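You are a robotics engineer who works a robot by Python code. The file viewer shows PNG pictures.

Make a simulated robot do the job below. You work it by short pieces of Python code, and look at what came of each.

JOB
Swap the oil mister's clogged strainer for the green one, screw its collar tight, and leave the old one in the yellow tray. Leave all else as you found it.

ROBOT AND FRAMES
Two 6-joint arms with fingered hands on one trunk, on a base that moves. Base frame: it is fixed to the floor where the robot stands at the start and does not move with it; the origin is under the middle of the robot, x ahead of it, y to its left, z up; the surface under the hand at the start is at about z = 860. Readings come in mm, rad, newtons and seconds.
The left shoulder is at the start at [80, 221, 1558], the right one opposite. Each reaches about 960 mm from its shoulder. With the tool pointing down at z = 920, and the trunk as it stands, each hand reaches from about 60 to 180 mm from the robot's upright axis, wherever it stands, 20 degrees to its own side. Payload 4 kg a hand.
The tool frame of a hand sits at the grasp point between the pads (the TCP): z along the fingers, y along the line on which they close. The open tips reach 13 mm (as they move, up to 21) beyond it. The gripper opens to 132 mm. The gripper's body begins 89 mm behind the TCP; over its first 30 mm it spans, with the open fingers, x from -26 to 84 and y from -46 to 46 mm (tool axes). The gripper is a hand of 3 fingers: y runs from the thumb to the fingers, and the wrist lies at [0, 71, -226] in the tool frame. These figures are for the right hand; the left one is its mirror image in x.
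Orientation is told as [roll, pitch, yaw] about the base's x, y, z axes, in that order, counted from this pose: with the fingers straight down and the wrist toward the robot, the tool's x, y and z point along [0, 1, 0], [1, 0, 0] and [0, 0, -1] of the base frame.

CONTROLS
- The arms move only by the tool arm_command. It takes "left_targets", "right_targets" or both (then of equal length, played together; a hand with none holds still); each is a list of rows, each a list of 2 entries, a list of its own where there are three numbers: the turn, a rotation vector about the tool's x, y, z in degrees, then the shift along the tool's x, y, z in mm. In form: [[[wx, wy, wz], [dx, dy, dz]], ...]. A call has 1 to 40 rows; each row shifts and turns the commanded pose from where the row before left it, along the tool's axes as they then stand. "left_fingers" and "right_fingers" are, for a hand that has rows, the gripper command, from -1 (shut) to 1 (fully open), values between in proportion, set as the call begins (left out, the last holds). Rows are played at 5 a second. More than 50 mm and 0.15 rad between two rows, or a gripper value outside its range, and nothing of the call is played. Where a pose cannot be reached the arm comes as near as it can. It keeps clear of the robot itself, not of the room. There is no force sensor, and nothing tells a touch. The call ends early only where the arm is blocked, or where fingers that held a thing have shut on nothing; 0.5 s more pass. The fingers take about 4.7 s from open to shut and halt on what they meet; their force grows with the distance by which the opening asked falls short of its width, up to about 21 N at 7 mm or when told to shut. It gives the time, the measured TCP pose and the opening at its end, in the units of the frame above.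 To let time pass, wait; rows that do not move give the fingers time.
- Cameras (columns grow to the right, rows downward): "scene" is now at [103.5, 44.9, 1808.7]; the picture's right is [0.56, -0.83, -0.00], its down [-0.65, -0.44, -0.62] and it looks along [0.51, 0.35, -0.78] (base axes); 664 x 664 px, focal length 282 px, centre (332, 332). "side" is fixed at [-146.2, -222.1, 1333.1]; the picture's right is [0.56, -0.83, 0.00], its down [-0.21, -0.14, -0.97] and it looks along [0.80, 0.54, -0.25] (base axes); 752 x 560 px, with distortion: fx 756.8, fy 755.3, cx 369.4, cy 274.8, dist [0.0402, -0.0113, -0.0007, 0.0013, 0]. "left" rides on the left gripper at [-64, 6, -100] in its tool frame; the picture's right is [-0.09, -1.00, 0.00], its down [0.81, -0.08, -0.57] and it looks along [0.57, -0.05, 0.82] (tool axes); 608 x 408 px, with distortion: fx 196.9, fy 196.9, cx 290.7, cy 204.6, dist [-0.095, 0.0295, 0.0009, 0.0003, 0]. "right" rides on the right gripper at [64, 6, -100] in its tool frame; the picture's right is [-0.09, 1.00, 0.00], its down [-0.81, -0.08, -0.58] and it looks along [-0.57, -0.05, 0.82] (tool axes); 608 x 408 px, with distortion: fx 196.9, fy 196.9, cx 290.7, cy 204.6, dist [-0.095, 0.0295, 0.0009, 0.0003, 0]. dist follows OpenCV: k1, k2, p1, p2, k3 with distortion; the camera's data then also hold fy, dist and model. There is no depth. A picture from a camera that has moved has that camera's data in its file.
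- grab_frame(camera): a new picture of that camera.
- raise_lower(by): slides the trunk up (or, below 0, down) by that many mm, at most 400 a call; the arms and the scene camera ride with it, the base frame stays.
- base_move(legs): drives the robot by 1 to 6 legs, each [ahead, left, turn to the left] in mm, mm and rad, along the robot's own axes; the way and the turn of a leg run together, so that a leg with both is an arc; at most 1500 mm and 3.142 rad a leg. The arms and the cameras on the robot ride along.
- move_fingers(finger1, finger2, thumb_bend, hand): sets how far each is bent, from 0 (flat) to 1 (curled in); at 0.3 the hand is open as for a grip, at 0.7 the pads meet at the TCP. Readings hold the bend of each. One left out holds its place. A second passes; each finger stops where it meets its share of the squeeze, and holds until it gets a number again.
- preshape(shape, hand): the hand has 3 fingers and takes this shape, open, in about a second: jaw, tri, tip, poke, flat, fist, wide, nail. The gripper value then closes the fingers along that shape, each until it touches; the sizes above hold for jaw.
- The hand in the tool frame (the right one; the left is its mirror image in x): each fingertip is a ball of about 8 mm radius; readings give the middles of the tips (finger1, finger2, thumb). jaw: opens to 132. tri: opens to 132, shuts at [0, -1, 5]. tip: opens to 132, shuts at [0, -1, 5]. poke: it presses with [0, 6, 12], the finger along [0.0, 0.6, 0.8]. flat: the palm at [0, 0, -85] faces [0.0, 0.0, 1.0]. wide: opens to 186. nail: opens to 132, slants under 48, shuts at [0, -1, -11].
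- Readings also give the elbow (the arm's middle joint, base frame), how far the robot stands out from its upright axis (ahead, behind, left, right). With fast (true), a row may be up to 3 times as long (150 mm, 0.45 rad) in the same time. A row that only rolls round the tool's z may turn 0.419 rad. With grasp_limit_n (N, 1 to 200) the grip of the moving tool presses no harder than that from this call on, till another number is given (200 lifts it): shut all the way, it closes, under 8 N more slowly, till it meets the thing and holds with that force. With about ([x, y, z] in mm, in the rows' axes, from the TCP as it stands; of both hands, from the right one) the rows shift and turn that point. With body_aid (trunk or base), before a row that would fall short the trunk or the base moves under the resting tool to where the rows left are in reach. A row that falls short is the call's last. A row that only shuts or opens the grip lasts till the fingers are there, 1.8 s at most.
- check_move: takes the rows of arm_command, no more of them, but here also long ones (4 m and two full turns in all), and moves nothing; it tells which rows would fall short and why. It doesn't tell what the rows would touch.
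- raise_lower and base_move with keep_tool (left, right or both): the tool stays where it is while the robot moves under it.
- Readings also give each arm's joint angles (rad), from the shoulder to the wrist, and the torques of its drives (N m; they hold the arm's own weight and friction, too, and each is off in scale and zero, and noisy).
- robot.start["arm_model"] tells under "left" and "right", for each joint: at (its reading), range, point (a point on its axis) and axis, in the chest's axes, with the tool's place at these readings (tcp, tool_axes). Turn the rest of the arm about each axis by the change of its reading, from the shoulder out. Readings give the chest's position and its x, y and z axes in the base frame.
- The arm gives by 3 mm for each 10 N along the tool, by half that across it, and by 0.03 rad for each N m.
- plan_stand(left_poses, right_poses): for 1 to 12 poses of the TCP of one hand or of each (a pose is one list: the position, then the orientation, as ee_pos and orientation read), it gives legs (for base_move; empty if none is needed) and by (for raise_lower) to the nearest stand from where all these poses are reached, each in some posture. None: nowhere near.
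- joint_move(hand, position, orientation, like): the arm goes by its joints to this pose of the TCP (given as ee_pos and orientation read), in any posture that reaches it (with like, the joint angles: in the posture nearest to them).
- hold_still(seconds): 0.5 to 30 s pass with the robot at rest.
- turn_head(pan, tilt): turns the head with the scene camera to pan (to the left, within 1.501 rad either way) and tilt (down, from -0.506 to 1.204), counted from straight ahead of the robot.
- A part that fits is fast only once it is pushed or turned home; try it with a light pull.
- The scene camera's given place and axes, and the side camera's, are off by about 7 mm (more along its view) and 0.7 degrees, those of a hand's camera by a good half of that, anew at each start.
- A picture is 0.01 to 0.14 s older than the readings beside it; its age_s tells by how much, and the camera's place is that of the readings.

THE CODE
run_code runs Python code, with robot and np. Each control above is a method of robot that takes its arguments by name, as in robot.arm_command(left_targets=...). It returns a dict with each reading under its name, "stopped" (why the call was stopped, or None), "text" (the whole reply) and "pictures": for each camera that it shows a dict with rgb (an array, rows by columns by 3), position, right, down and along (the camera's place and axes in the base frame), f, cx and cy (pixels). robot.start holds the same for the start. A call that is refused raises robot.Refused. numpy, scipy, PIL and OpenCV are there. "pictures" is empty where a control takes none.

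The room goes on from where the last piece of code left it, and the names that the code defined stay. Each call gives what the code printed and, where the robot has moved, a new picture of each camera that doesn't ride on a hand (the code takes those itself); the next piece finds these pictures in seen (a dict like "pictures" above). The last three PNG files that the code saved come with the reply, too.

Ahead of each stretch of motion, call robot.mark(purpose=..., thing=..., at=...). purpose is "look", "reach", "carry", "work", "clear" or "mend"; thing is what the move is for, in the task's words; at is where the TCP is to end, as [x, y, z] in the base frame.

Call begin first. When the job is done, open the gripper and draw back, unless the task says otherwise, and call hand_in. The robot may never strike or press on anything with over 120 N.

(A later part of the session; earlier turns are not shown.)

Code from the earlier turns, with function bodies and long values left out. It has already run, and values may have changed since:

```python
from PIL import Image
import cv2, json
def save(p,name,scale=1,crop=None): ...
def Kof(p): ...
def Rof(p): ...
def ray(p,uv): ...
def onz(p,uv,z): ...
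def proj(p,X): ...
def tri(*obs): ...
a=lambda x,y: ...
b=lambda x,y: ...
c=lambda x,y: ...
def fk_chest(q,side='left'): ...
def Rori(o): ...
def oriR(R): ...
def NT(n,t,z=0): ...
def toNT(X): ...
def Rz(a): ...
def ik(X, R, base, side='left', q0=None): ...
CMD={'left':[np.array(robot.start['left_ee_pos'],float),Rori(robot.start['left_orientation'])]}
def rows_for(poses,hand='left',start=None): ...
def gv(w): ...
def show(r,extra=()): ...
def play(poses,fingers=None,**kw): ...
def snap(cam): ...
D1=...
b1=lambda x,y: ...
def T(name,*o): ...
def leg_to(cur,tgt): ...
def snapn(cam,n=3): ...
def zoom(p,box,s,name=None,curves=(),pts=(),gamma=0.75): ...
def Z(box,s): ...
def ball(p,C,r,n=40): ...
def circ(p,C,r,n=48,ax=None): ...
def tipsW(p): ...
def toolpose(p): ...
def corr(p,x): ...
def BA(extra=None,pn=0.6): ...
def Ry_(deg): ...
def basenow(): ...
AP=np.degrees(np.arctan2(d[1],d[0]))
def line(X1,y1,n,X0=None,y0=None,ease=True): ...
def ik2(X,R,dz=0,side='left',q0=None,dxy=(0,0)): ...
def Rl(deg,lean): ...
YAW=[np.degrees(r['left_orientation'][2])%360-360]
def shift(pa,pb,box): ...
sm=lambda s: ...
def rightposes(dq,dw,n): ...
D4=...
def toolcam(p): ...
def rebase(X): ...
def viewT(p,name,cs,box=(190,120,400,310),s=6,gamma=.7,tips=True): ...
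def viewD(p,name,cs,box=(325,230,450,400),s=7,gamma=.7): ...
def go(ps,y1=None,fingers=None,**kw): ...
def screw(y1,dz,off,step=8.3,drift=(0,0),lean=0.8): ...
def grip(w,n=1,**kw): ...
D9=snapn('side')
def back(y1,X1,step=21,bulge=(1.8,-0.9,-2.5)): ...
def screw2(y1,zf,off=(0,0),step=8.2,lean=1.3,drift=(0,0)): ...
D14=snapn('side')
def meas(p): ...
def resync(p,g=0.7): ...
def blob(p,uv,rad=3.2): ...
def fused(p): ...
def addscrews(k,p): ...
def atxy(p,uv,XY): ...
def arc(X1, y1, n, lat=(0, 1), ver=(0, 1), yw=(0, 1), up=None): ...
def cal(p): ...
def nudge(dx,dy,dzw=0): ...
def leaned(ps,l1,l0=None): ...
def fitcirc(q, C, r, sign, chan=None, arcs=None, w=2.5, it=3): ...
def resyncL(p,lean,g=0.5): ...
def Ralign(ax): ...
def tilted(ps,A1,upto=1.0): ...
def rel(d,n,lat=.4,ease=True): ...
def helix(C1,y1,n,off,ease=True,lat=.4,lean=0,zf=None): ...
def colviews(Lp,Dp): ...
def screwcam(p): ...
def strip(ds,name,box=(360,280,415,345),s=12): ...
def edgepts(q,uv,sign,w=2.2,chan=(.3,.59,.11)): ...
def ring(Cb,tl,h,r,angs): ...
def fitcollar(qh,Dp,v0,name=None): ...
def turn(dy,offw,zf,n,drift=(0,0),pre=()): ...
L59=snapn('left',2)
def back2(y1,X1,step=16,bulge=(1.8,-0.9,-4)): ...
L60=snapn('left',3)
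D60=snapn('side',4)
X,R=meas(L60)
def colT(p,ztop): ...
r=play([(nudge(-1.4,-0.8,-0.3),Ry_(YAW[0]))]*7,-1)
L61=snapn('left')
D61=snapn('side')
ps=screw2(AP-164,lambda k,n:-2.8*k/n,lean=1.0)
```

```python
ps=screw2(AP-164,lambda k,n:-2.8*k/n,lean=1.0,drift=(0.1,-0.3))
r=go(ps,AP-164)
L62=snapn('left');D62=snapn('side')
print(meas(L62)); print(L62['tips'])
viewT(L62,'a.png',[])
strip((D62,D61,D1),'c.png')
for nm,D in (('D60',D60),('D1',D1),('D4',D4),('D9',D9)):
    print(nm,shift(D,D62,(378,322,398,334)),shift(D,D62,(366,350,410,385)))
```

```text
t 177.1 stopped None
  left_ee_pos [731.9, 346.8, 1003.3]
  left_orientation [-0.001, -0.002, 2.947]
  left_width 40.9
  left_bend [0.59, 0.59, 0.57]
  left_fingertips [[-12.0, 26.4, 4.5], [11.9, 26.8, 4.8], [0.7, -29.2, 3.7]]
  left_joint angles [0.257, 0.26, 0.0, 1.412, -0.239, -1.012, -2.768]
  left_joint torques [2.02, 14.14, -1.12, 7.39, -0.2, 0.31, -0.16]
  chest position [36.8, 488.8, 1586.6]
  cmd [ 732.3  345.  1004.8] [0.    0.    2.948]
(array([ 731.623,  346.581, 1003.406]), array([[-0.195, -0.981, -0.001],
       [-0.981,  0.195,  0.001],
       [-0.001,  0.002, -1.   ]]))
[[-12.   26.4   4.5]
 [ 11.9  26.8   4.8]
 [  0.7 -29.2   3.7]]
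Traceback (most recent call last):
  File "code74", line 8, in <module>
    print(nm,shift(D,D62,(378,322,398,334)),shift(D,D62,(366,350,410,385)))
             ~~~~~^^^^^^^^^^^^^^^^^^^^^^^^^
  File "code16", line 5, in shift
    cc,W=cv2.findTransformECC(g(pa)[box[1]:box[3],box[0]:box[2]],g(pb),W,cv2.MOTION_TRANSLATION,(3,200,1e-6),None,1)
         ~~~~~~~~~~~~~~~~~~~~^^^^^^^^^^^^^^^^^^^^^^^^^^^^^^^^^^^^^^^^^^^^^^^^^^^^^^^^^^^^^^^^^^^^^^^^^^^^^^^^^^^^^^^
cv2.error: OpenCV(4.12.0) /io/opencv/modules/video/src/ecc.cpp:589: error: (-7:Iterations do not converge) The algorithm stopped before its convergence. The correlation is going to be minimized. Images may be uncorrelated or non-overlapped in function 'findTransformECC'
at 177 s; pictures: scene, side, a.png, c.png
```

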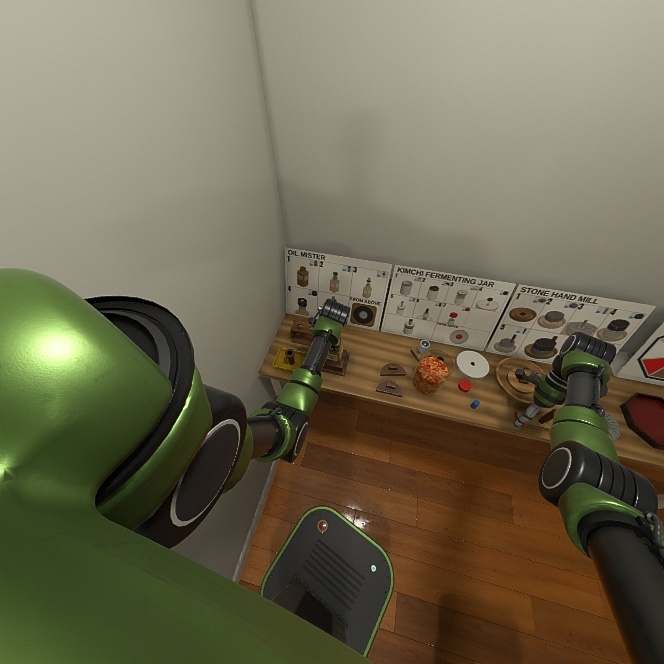

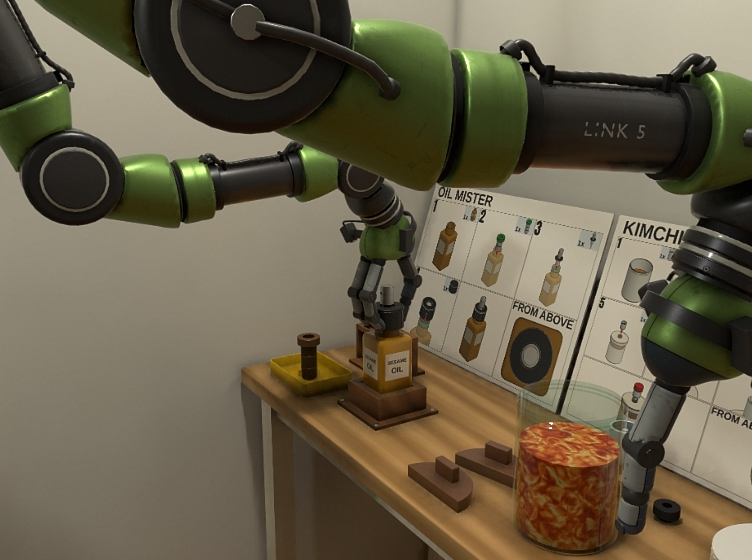

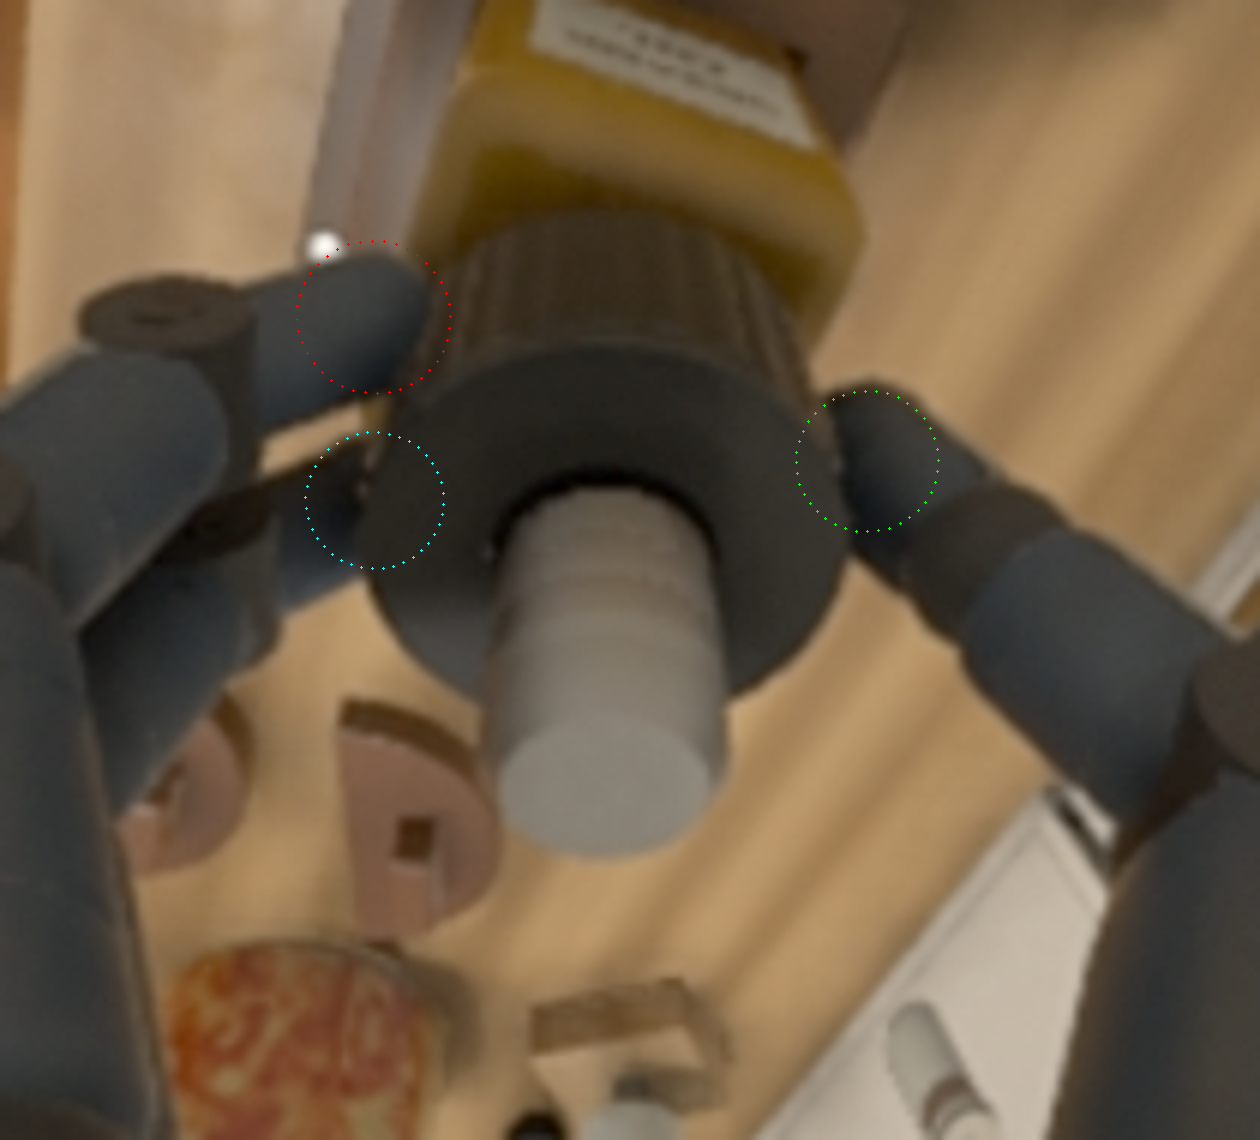

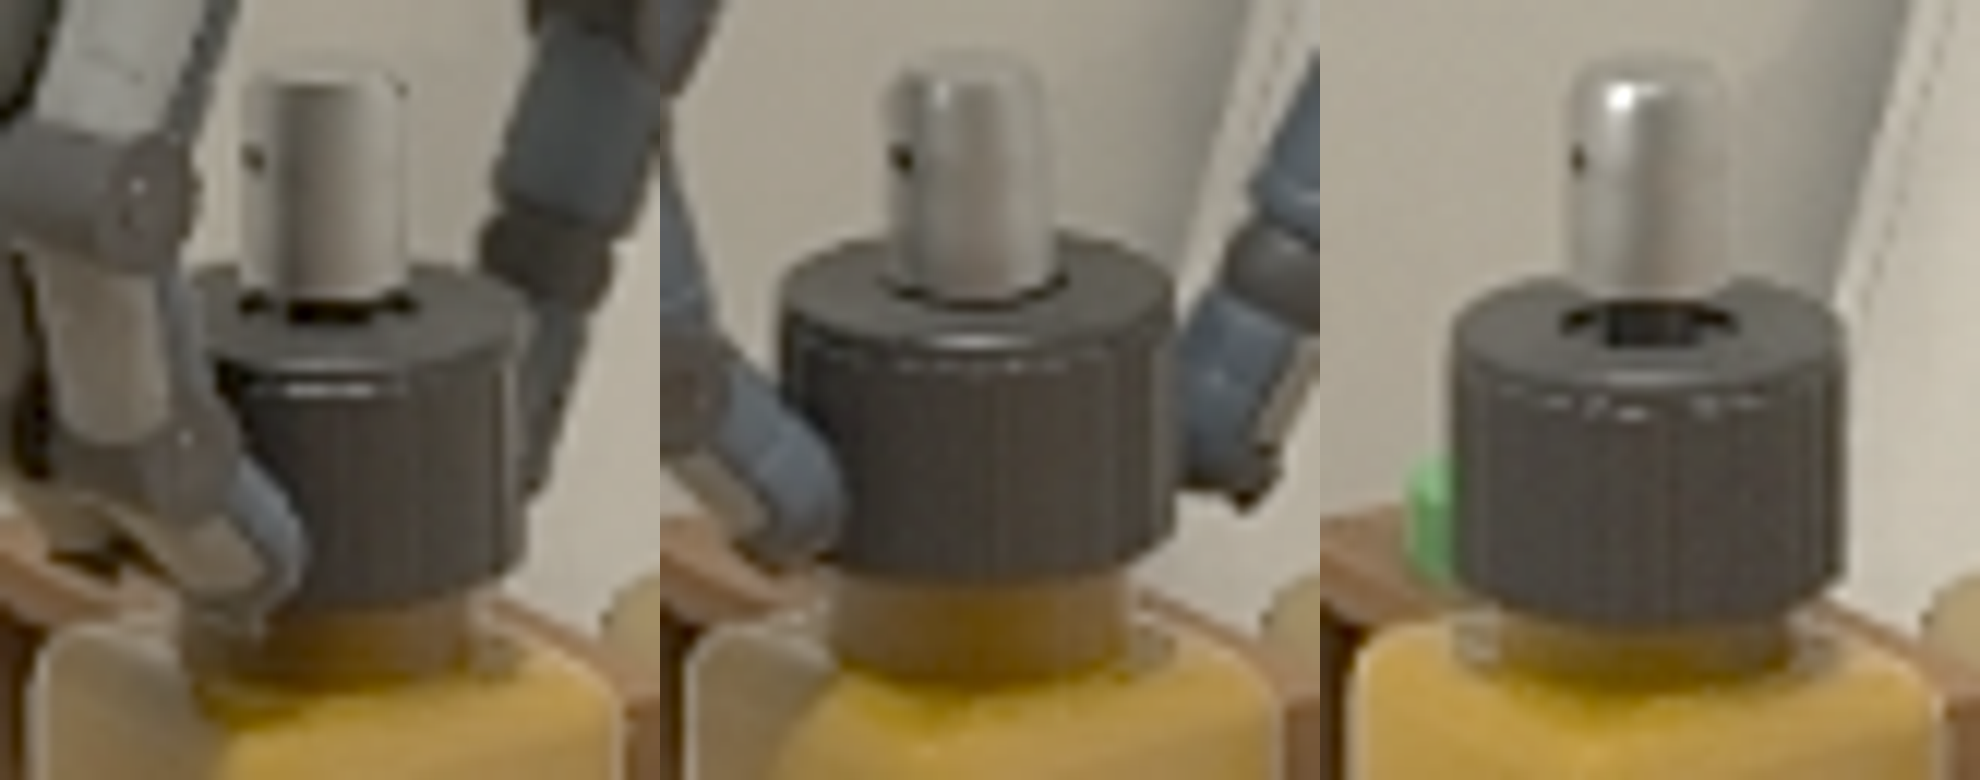

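```python
robot.mark(purpose='work',thing="oil mister's collar",at=[732,345.2,1005.5])
r=grip(60)
L63=snapn('left',2)
resync(L63,.5)
print(CMD['left'][0],YAW[0]-AP)
r=go(back2(AP+164,[732.0,345.2,1005.5],bulge=(1.8,-0.9,-2)),AP+164)
L64=snapn('left');D64=snapn('side')
print(meas(L64))
def sh(a,b,box):
    try: 
        s,c=shift(a,b,box);return s.round(2),round(c,3)
    except Exception as e: return None
for nm,D in (('D60',D60),('D1',D1),('D4',D4),('D9',D9)):
    print(nm,sh(D,D64,(378,322,398,334)),sh(D,D64,(366,350,410,385)))
X,R=meas(L64)
viewT(L64,'a.png',[([0,0,X[2]-1021.7],23.5),([0,0,X[2]-991.9],23.5)])
strip((D64,D60,D1),'c.png')
```

```text
t 178.3 stopped None
  left_ee_pos [732.4, 345.4, 1003.4]
  left_orientation [-0.001, -0.002, 2.947]
  left_width 59.9
  left_bend [0.52, 0.52, 0.51]
  left_fingertips [[-12.7, 38.0, 5.0], [12.8, 37.8, 5.0], [0.5, -39.0, 3.3]]
  left_joint angles [0.257, 0.26, 0.0, 1.412, -0.239, -1.011, -2.766]
  left_joint torques [1.33, 16.17, -1.07, 8.38, -0.42, 0.55, -0.04]
  chest position [37.0, 488.8, 1586.6]
[ 731.851  345.9   1003.321] -164.09557958836945
t 183.3 stopped None
  left_ee_pos [732.2, 344.1, 1003.3]
  left_orientation [0.006, 0.005, 2.39]
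  left_width 60.0
  left_bend [0.52, 0.52, 0.51]
  left_fingertips [[-12.7, 38.0, 5.0], [12.8, 37.8, 5.0], [0.5, -39.0, 3.3]]
  left_joint angles [0.34, 0.26, 0.0, 1.415, 0.251, -1.012, 2.759]
  left_joint torques [0.95, 15.39, -1.15, 9.23, -0.14, 0.52, -0.02]
  chest position [37.1, 488.8, 1586.6]
  cmd [ 732.   345.2 1005.5] [0.    0.    2.389]
(array([ 732.293,  344.839, 1004.251]), array([[-0.684, -0.73 , -0.001],
       [-0.73 ,  0.684, -0.008],
       [ 0.007, -0.005, -1.   ]]))
D60 (array([-0.9 ,  1.86]), 0.972) (array([-0.74,  0.16]), 0.993)
D1 (array([-6.63, -3.02]), 0.804) (array([-0.53,  0.1 ]), 0.803)
D4 (array([-0.27, -2.93]), 0.923) (array([-0.6 ,  0.03]), 0.963)
D9 (array([-0.04,  0.27]), 0.986) (array([-1.  ,  0.08]), 0.976)
at 183 s; pictures: scene, side, a.png, c.png
```

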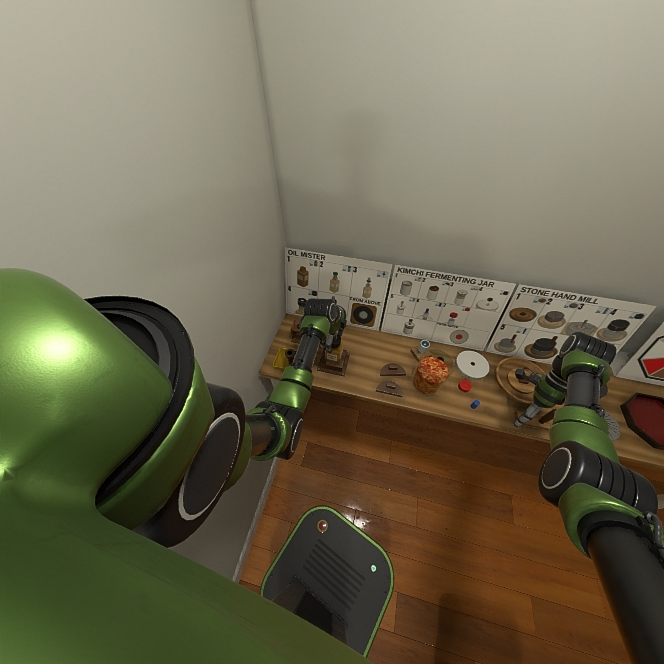

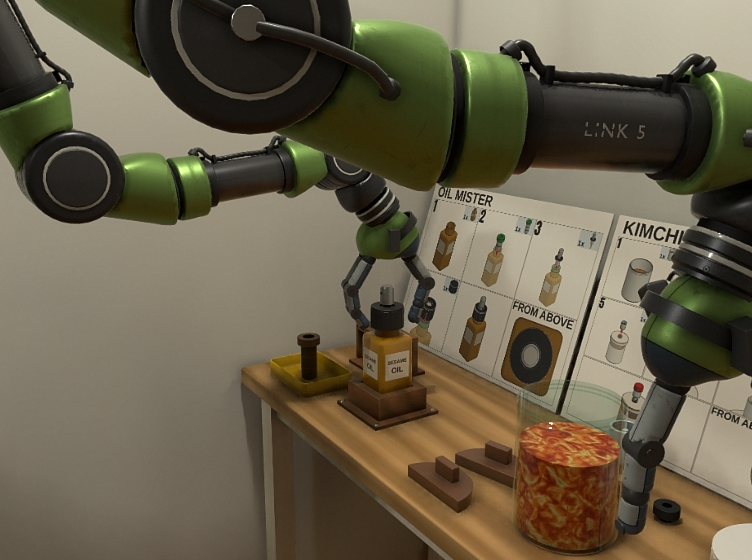

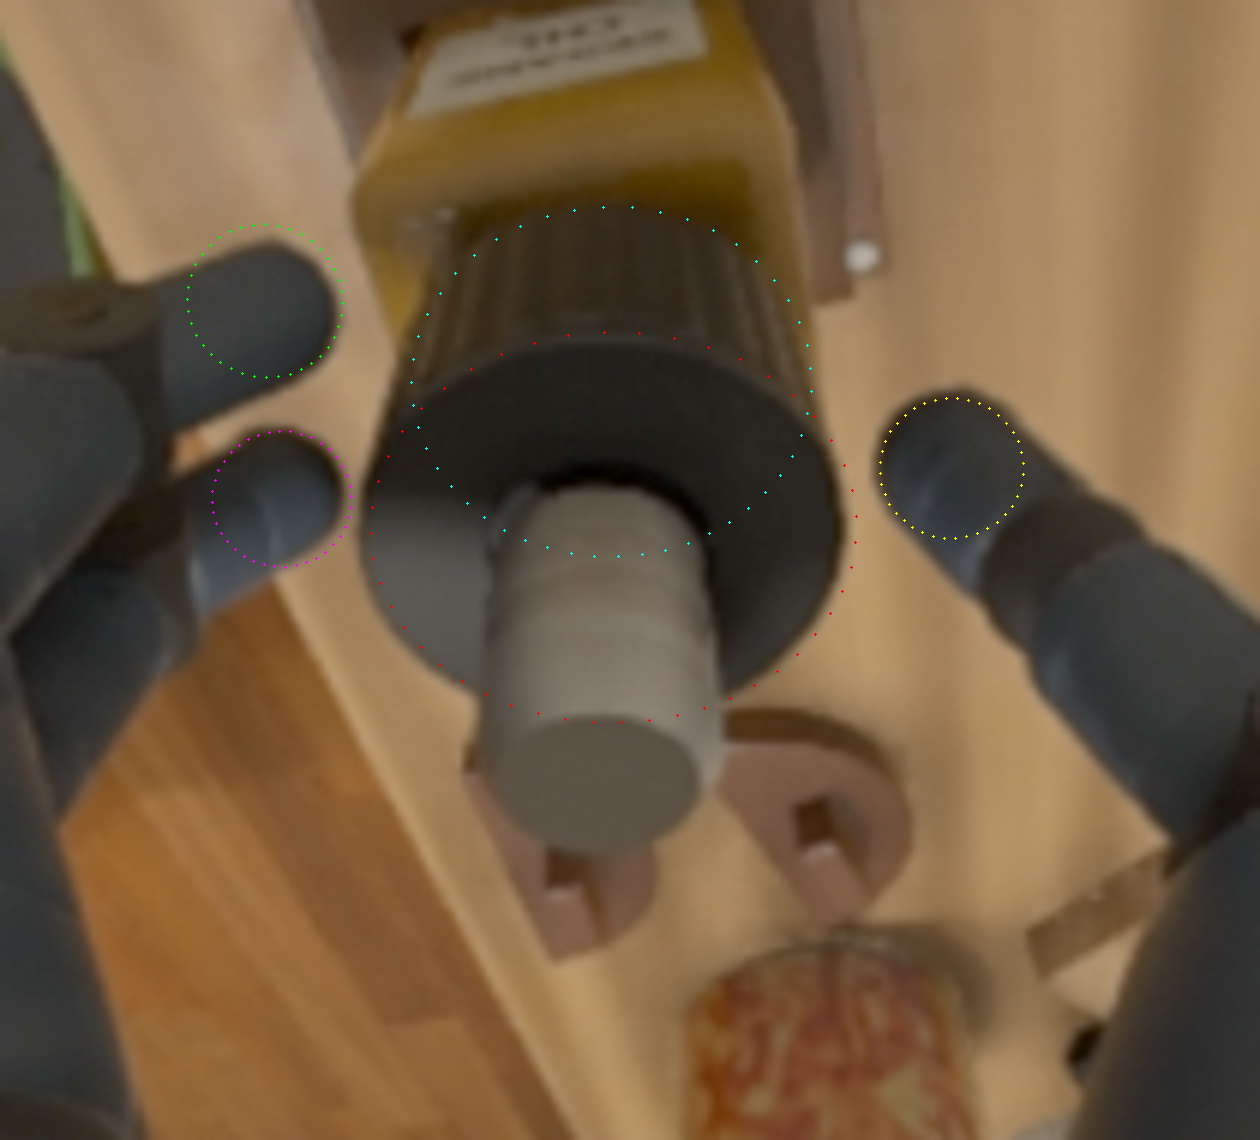

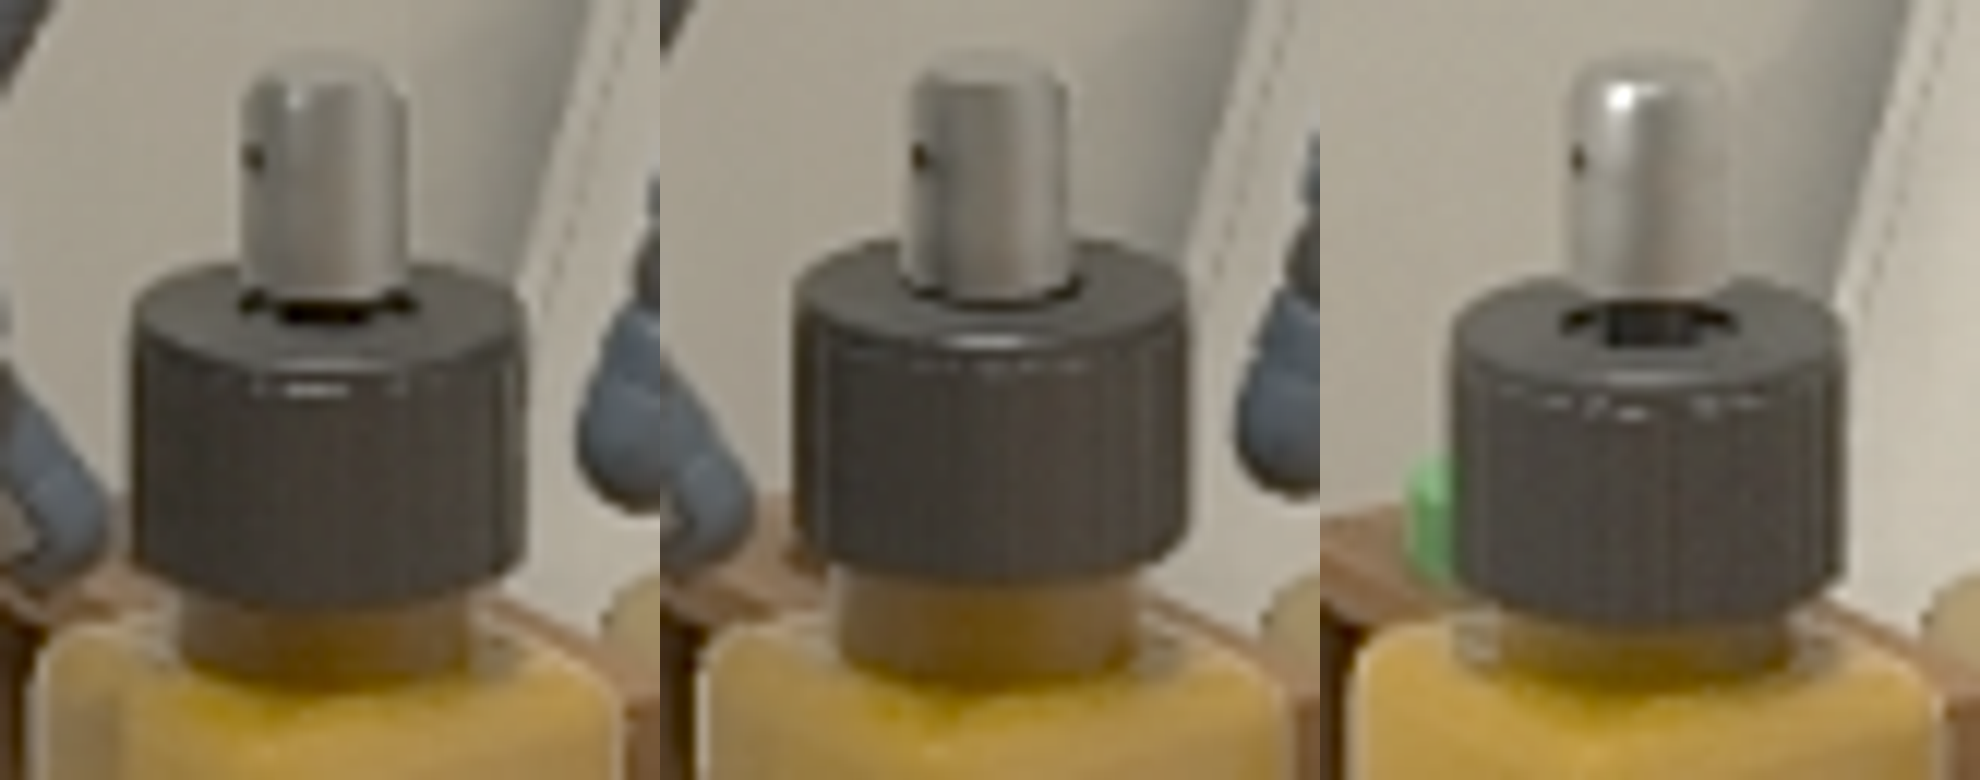

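```python
robot.mark(purpose='work',thing="oil mister's collar",at=[732,345.2,1002.5])
resync(L64,.5)
r=play([(nudge(-0.1,0.4,0.2),Ry_(YAW[0]))]*7,-1)
L65=snapn('left',2);print(meas(L65)[0],YAW[0]-AP)
y0s=YAW[0]
ps=screw2(y0s-262,lambda k,n:-2.1*k/n,lean=0.7)
r=go(ps,y0s-262)
L66=snapn('left');D66=snapn('side')
print(meas(L66)); print(L66['tips'])
X,R=meas(L66)
viewT(L66,'a.png',[([0.5,0,X[2]-1019.5],23.5),([0.5,0,X[2]-989.7],23.5)])
strip((D66,D64,D1),'c.png')
for nm,D in (('D64',D64),('D1',D1),('D4',D4),('D9',D9)):
    print(nm,sh(D,D66,(378,322,398,334)),sh(D,D66,(366,350,410,385)))
```

```text
t 184.9 stopped None
  left_ee_pos [732.1, 345.2, 1004.2]
  left_orientation [-0.003, -0.003, 2.39]
  left_width 41.5
  left_bend [0.58, 0.58, 0.57]
  left_fingertips [[-12.1, 27.7, 6.1], [11.9, 28.8, 4.4], [0.5, -28.8, 3.0]]
  left_joint angles [0.337, 0.262, 0.0, 1.414, 0.239, -1.016, 2.763]
  left_joint torques [1.27, 16.72, -1.1, 9.21, -0.16, 0.47, -0.07]
  chest position [37.6, 488.6, 1586.7]
  cmd [ 732.1  345.2 1004.5] [0.    0.    2.389]
[ 732.737  345.322 1004.645] 163.95345616428475
t 191.9 stopped None
  left_ee_pos [732.0, 344.6, 1002.6]
  left_orientation [0.001, -0.003, -2.186]
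  left_width 41.3
  left_bend [0.58, 0.58, 0.57]
  left_fingertips [[-12.0, 27.9, 5.1], [11.9, 28.8, 4.4], [0.5, -28.8, 3.0]]
  left_joint angles [0.168, 0.45, 0.0, 1.129, -0.696, -1.567, -1.585]
  left_joint torques [0.75, 19.0, -1.1, 8.28, -0.74, 0.41, -0.02]
  chest position [37.1, 488.9, 1586.7]
  cmd [ 732.1  345.2 1002.4] [ 0.     0.    -2.184]
(array([ 732.568,  345.048, 1002.395]), array([[ 0.816, -0.577, -0.001],
       [-0.577, -0.816, -0.002],
       [ 0.   ,  0.002, -1.   ]]))
[[-12.   27.9   5.1]
 [ 11.9  28.8   4.4]
 [  0.5 -28.8   3. ]]
D64 None (array([ 1.03, -0.29]), 0.965)
D1 None (array([ 0.21, -0.32]), 0.858)
D4 None (array([ 0.5 , -0.23]), 0.898)
D9 None (array([-0.02, -0.21]), 0.941)
at 192 s; pictures: scene, side, a.png, c.png
```

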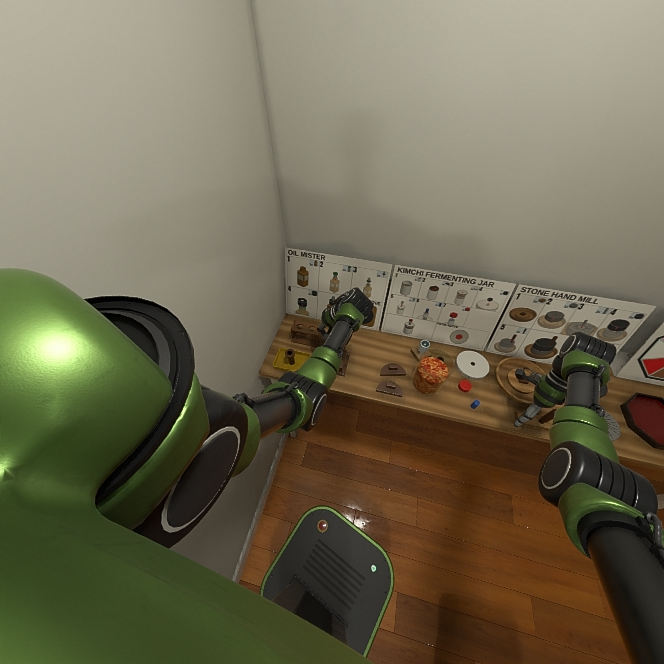

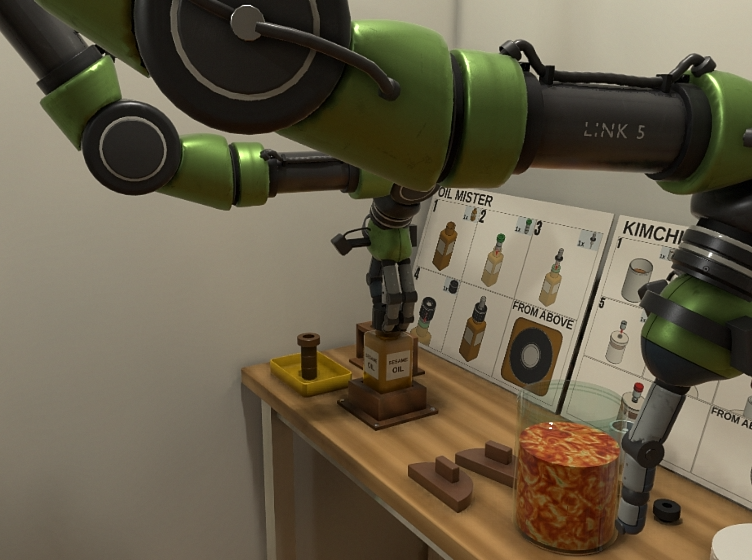

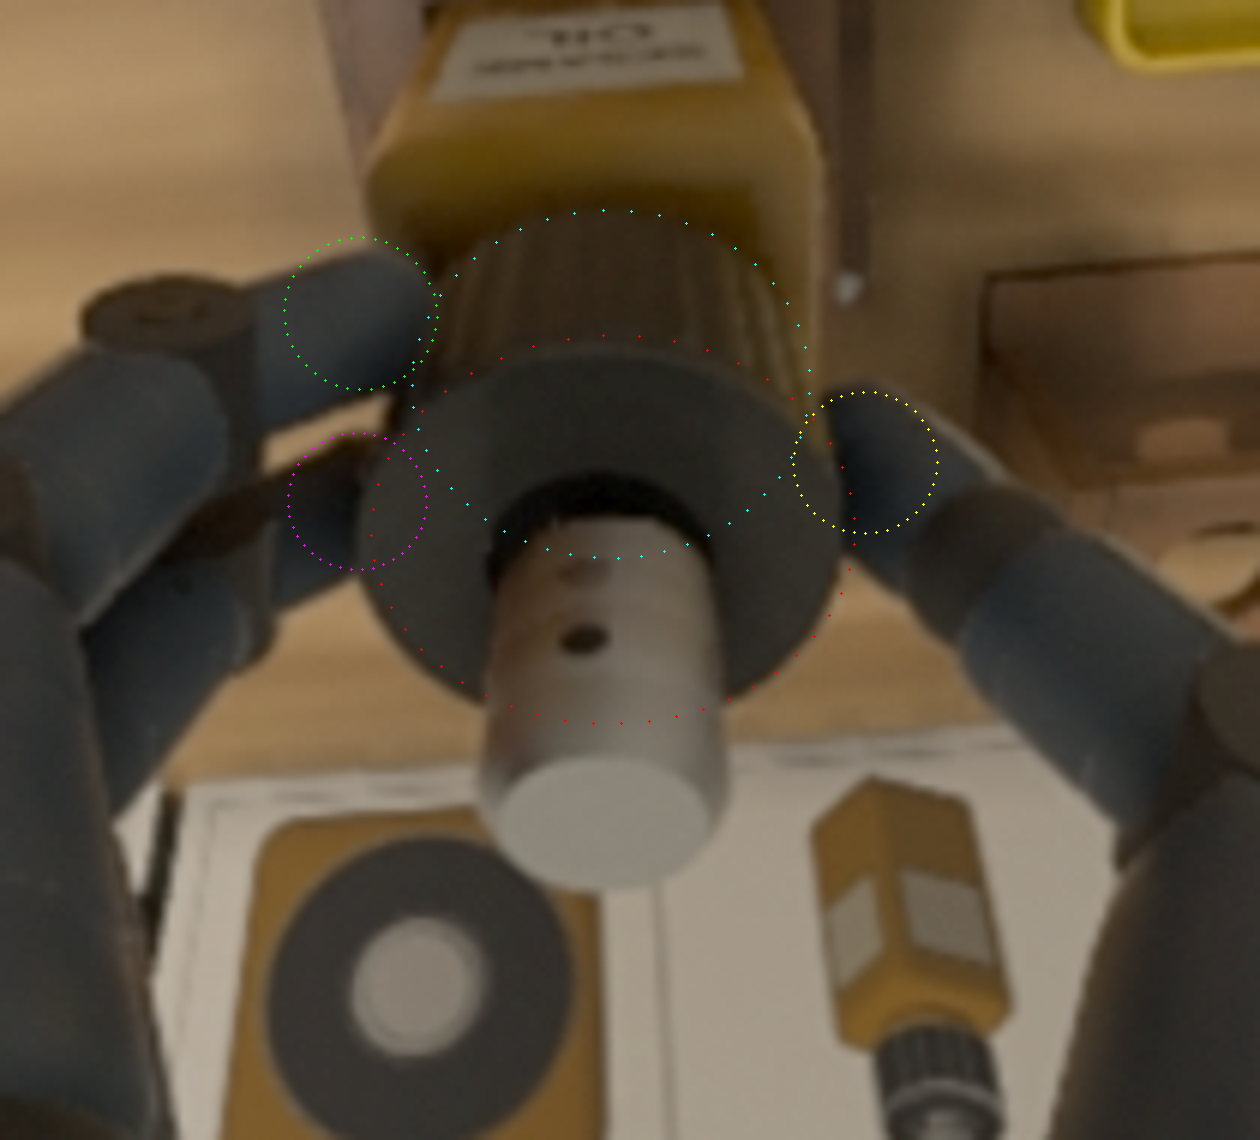

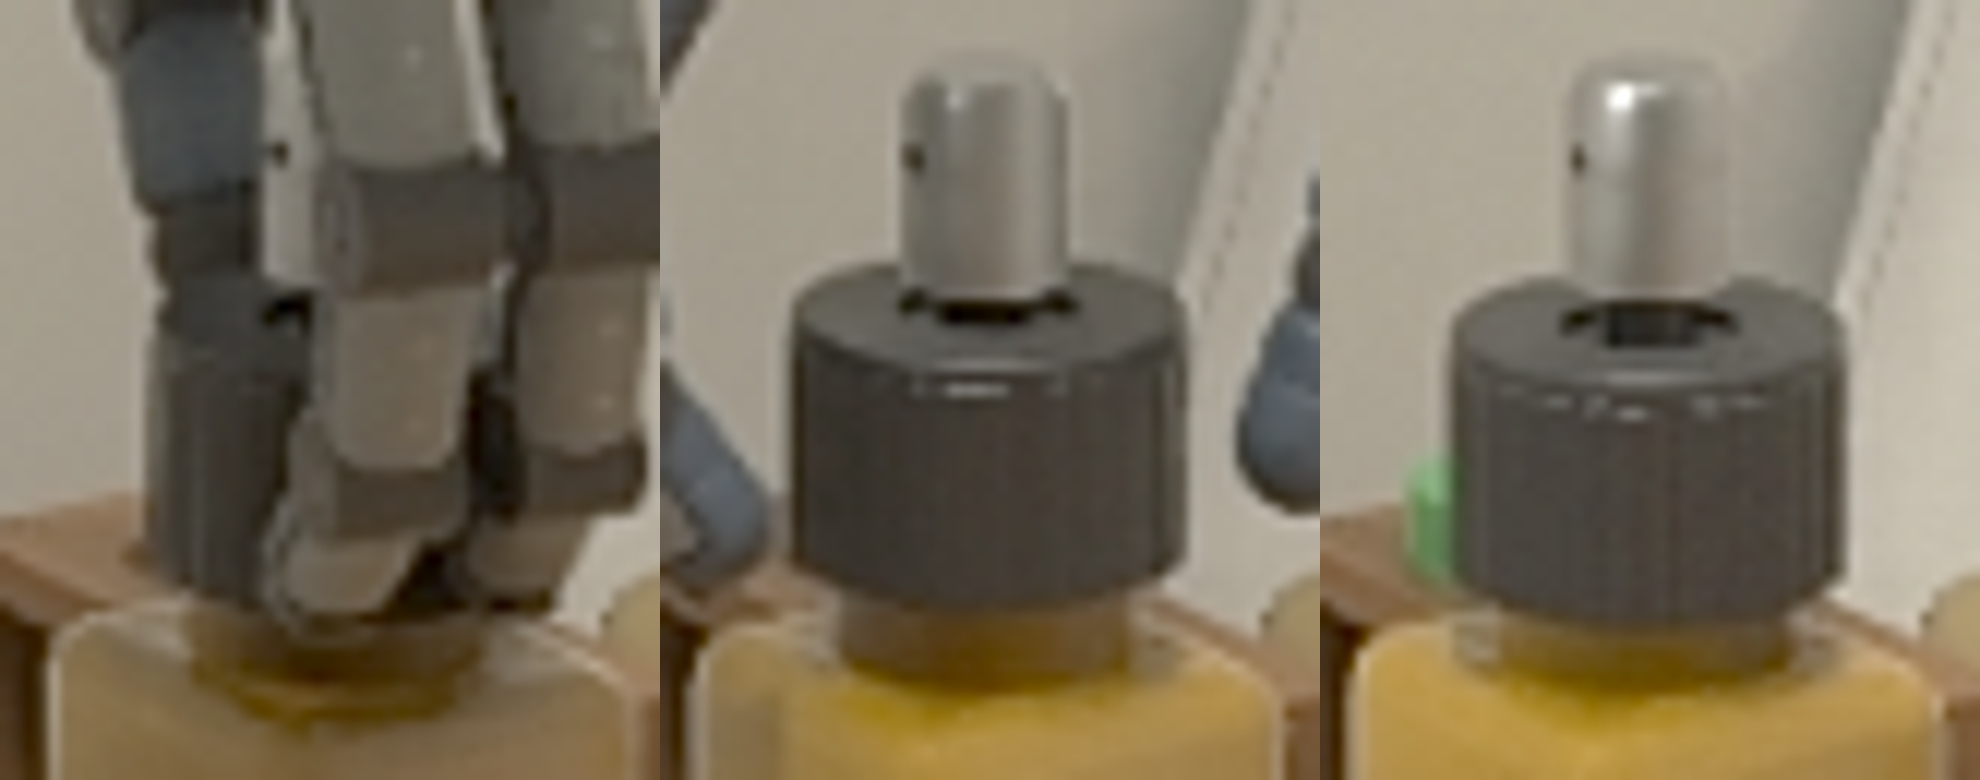

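```python
LS=[L66]
for i in range(4):
    y1=max(YAW[0]-17,AP-166)
    r=go(screw2(y1,lambda k,n:-(0.6 if i==0 else 0.15)*k/n,step=5.8,lean=0),y1)
    p=snapn('left',3);LS.append(p)
    print('yaw',YAW[0]-AP,'lag',np.degrees(r['left_orientation'][2])-((YAW[0]+180)%360-180))
    if abs(r['left_joint torques'][6])>0.22 or r['stopped']: break
L67=LS[-1];D67=snapn('side')
viewT(L67,'a.png',[])
strip((D67,D64,D1),'c.png')
for nm,D in (('D64',D64),('D1',D1),('D4',D4),('D9',D9)):
    print(nm,sh(D,D67,(378,322,398,334)),sh(D,D67,(366,350,410,385)))
```

```text
t 193.0 stopped None
  left_ee_pos [731.7, 344.4, 1002.3]
  left_orientation [0.0, 0.001, -2.481]
  left_width 41.3
  left_bend [0.58, 0.58, 0.57]
  left_fingertips [[-12.0, 27.9, 5.1], [11.9, 28.8, 4.4], [0.5, -28.8, 3.0]]
  left_joint angles [0.171, 0.386, 0.0, 1.227, -0.67, -1.403, -1.836]
  left_joint torques [1.14, 17.9, -0.95, 8.02, -0.37, 0.64, 0.03]
  chest position [37.1, 487.9, 1586.5]
  cmd [ 732.1  345.2 1001.8] [ 0.     0.    -2.481]
yaw -115.04654383571525 lag -0.009607122009157365
t 194.1 stopped None
  left_ee_pos [731.9, 344.8, 1001.6]
  left_orientation [0.0, -0.001, -2.776]
  left_width 41.2
  left_bend [0.58, 0.58, 0.57]
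  left_fingertips [[-12.0, 27.9, 5.1], [11.9, 28.8, 4.4], [0.5, -28.8, 3.0]]
  left_joint angles [0.192, 0.325, 0.0, 1.314, -0.583, -1.237, -2.117]
  left_joint torques [1.73, 16.69, -0.56, 8.4, -0.53, 0.79, -0.11]
  chest position [37.1, 487.8, 1586.5]
  cmd [ 732.1  345.2 1001.6] [ 0.     0.    -2.778]
yaw -132.04654383571525 lag 0.08813792163155654
t 195.4 stopped None
  left_ee_pos [732.3, 344.5, 1001.7]
  left_orientation [0.0, -0.004, -3.062]
  left_width 40.6
  left_bend [0.59, 0.58, 0.57]
  left_fingertips [[-12.0, 27.9, 5.1], [11.9, 27.0, 5.5], [0.5, -28.8, 3.0]]
  left_joint angles [0.222, 0.286, 0.0, 1.372, -0.436, -1.101, -2.426]
  left_joint torques [1.67, 18.01, -1.14, 8.73, -0.39, 0.85, -0.29]
  chest position [37.5, 489.2, 1586.6]
  cmd [ 732.1  345.2 1001.5] [ 0.     0.    -3.074]
yaw -149.04654383571525 lag 0.7015449808899916
D64 None (array([0.18, 0.15]), 0.955)
D1 None (array([-0.5 ,  0.26]), 0.648)
D4 None (array([-0.43,  0.17]), 0.973)
D9 None (array([-0.91,  0.26]), 0.919)
at 195 s; pictures: scene, side, a.png, c.png
```

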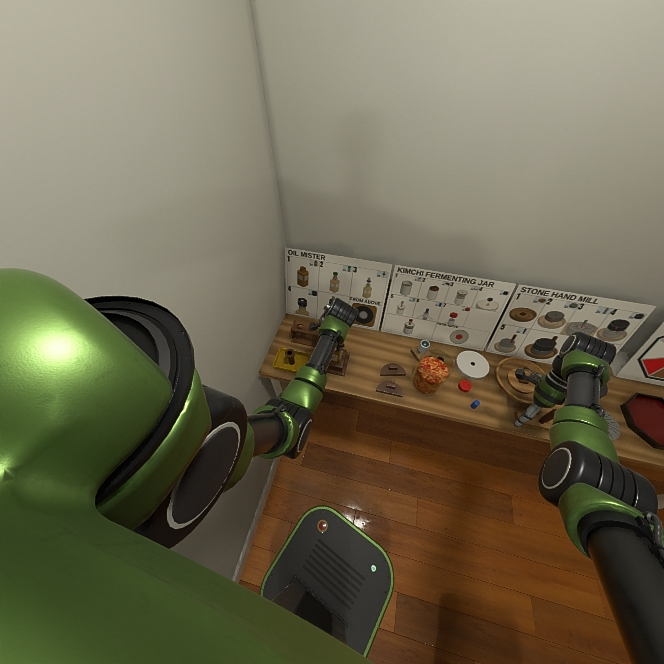

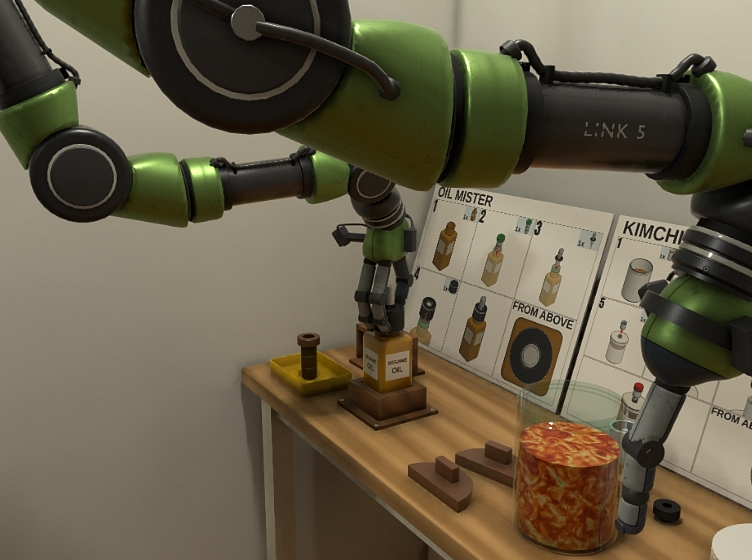

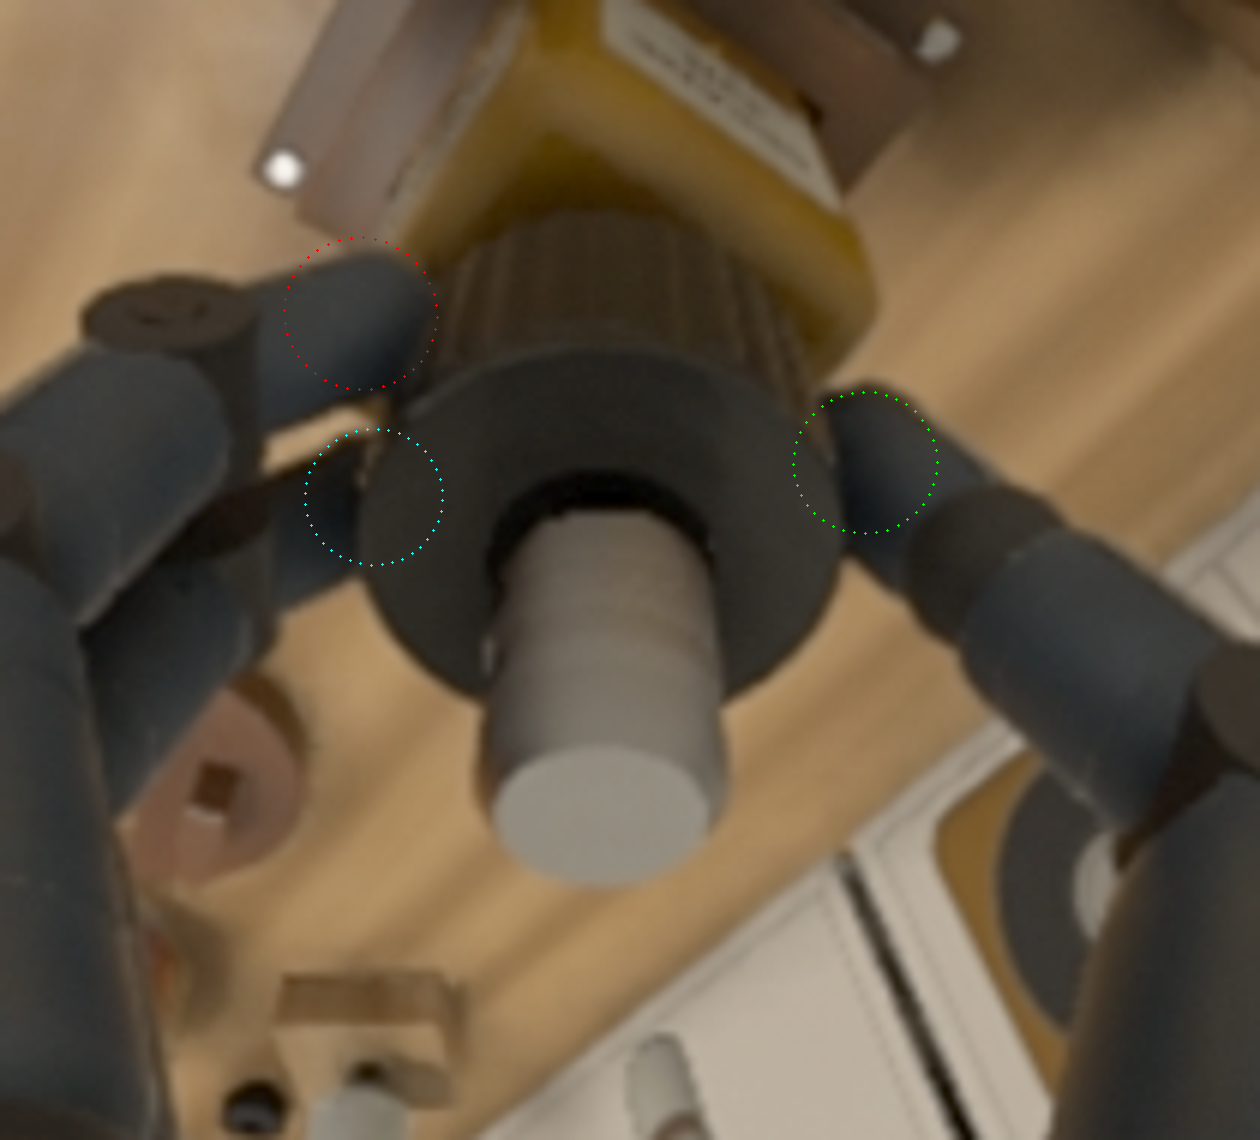

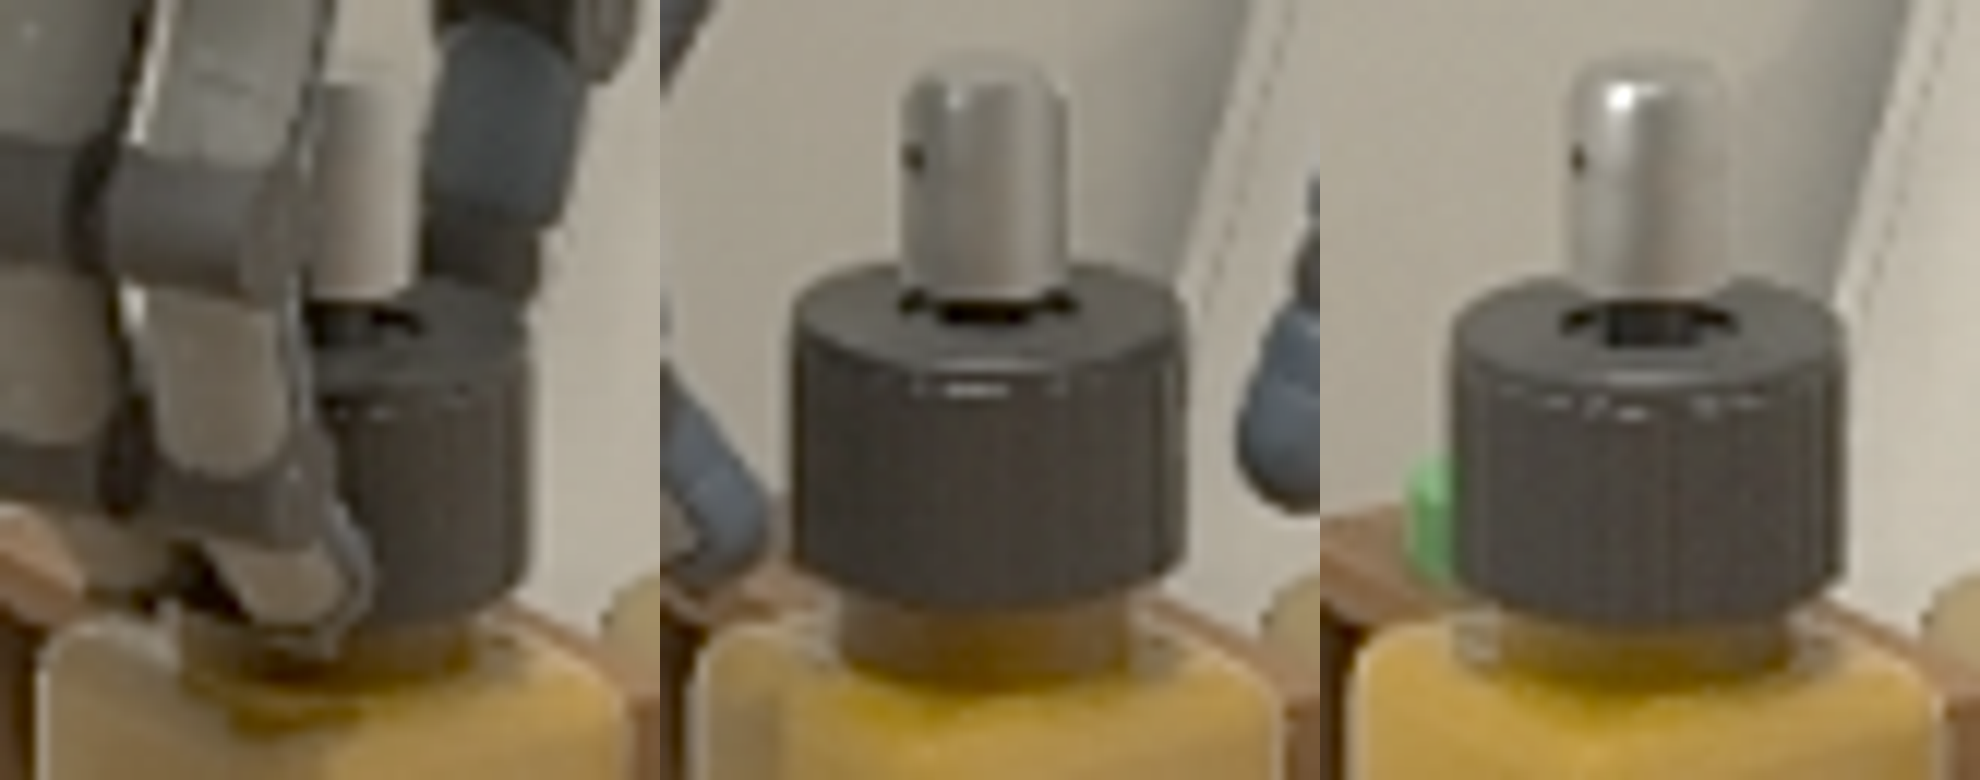

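```python
def unwrap(p,C=(0.6,1.0),rr=23.5,z0=-15,z1=9,angs=np.arange(120,240,0.25)):
    q=toolcam(p)
    zs=np.arange(z0,z1,0.5)
    P=np.array([[C[0]+rr*np.cos(np.radians(a)),C[1]+rr*np.sin(np.radians(a)),z] for z in zs for a in angs])
    uv=np.array(proj(q,P)).reshape(len(zs),len(angs),2).astype(np.float32)
    g=cv2.cvtColor(p['rgb'],cv2.COLOR_RGB2GRAY).astype(np.float32)
    return cv2.remap(g,uv[...,0],uv[...,1],cv2.INTER_CUBIC)
U=[unwrap(p) for p in [L65]+LS]
def nrm(u):
    h=u-cv2.GaussianBlur(u,(0,0),25);return np.clip(128+h/h.std()*50,0,255)
im=np.vstack([np.vstack([nrm(u),np.full((3,u.shape[1]),255)]) for u in U]).astype(np.uint8)
Image.fromarray(im).resize((im.shape[1]*3,im.shape[0]*3)).save('a.png')
```

```text
at 195 s; pictures: a.png
```

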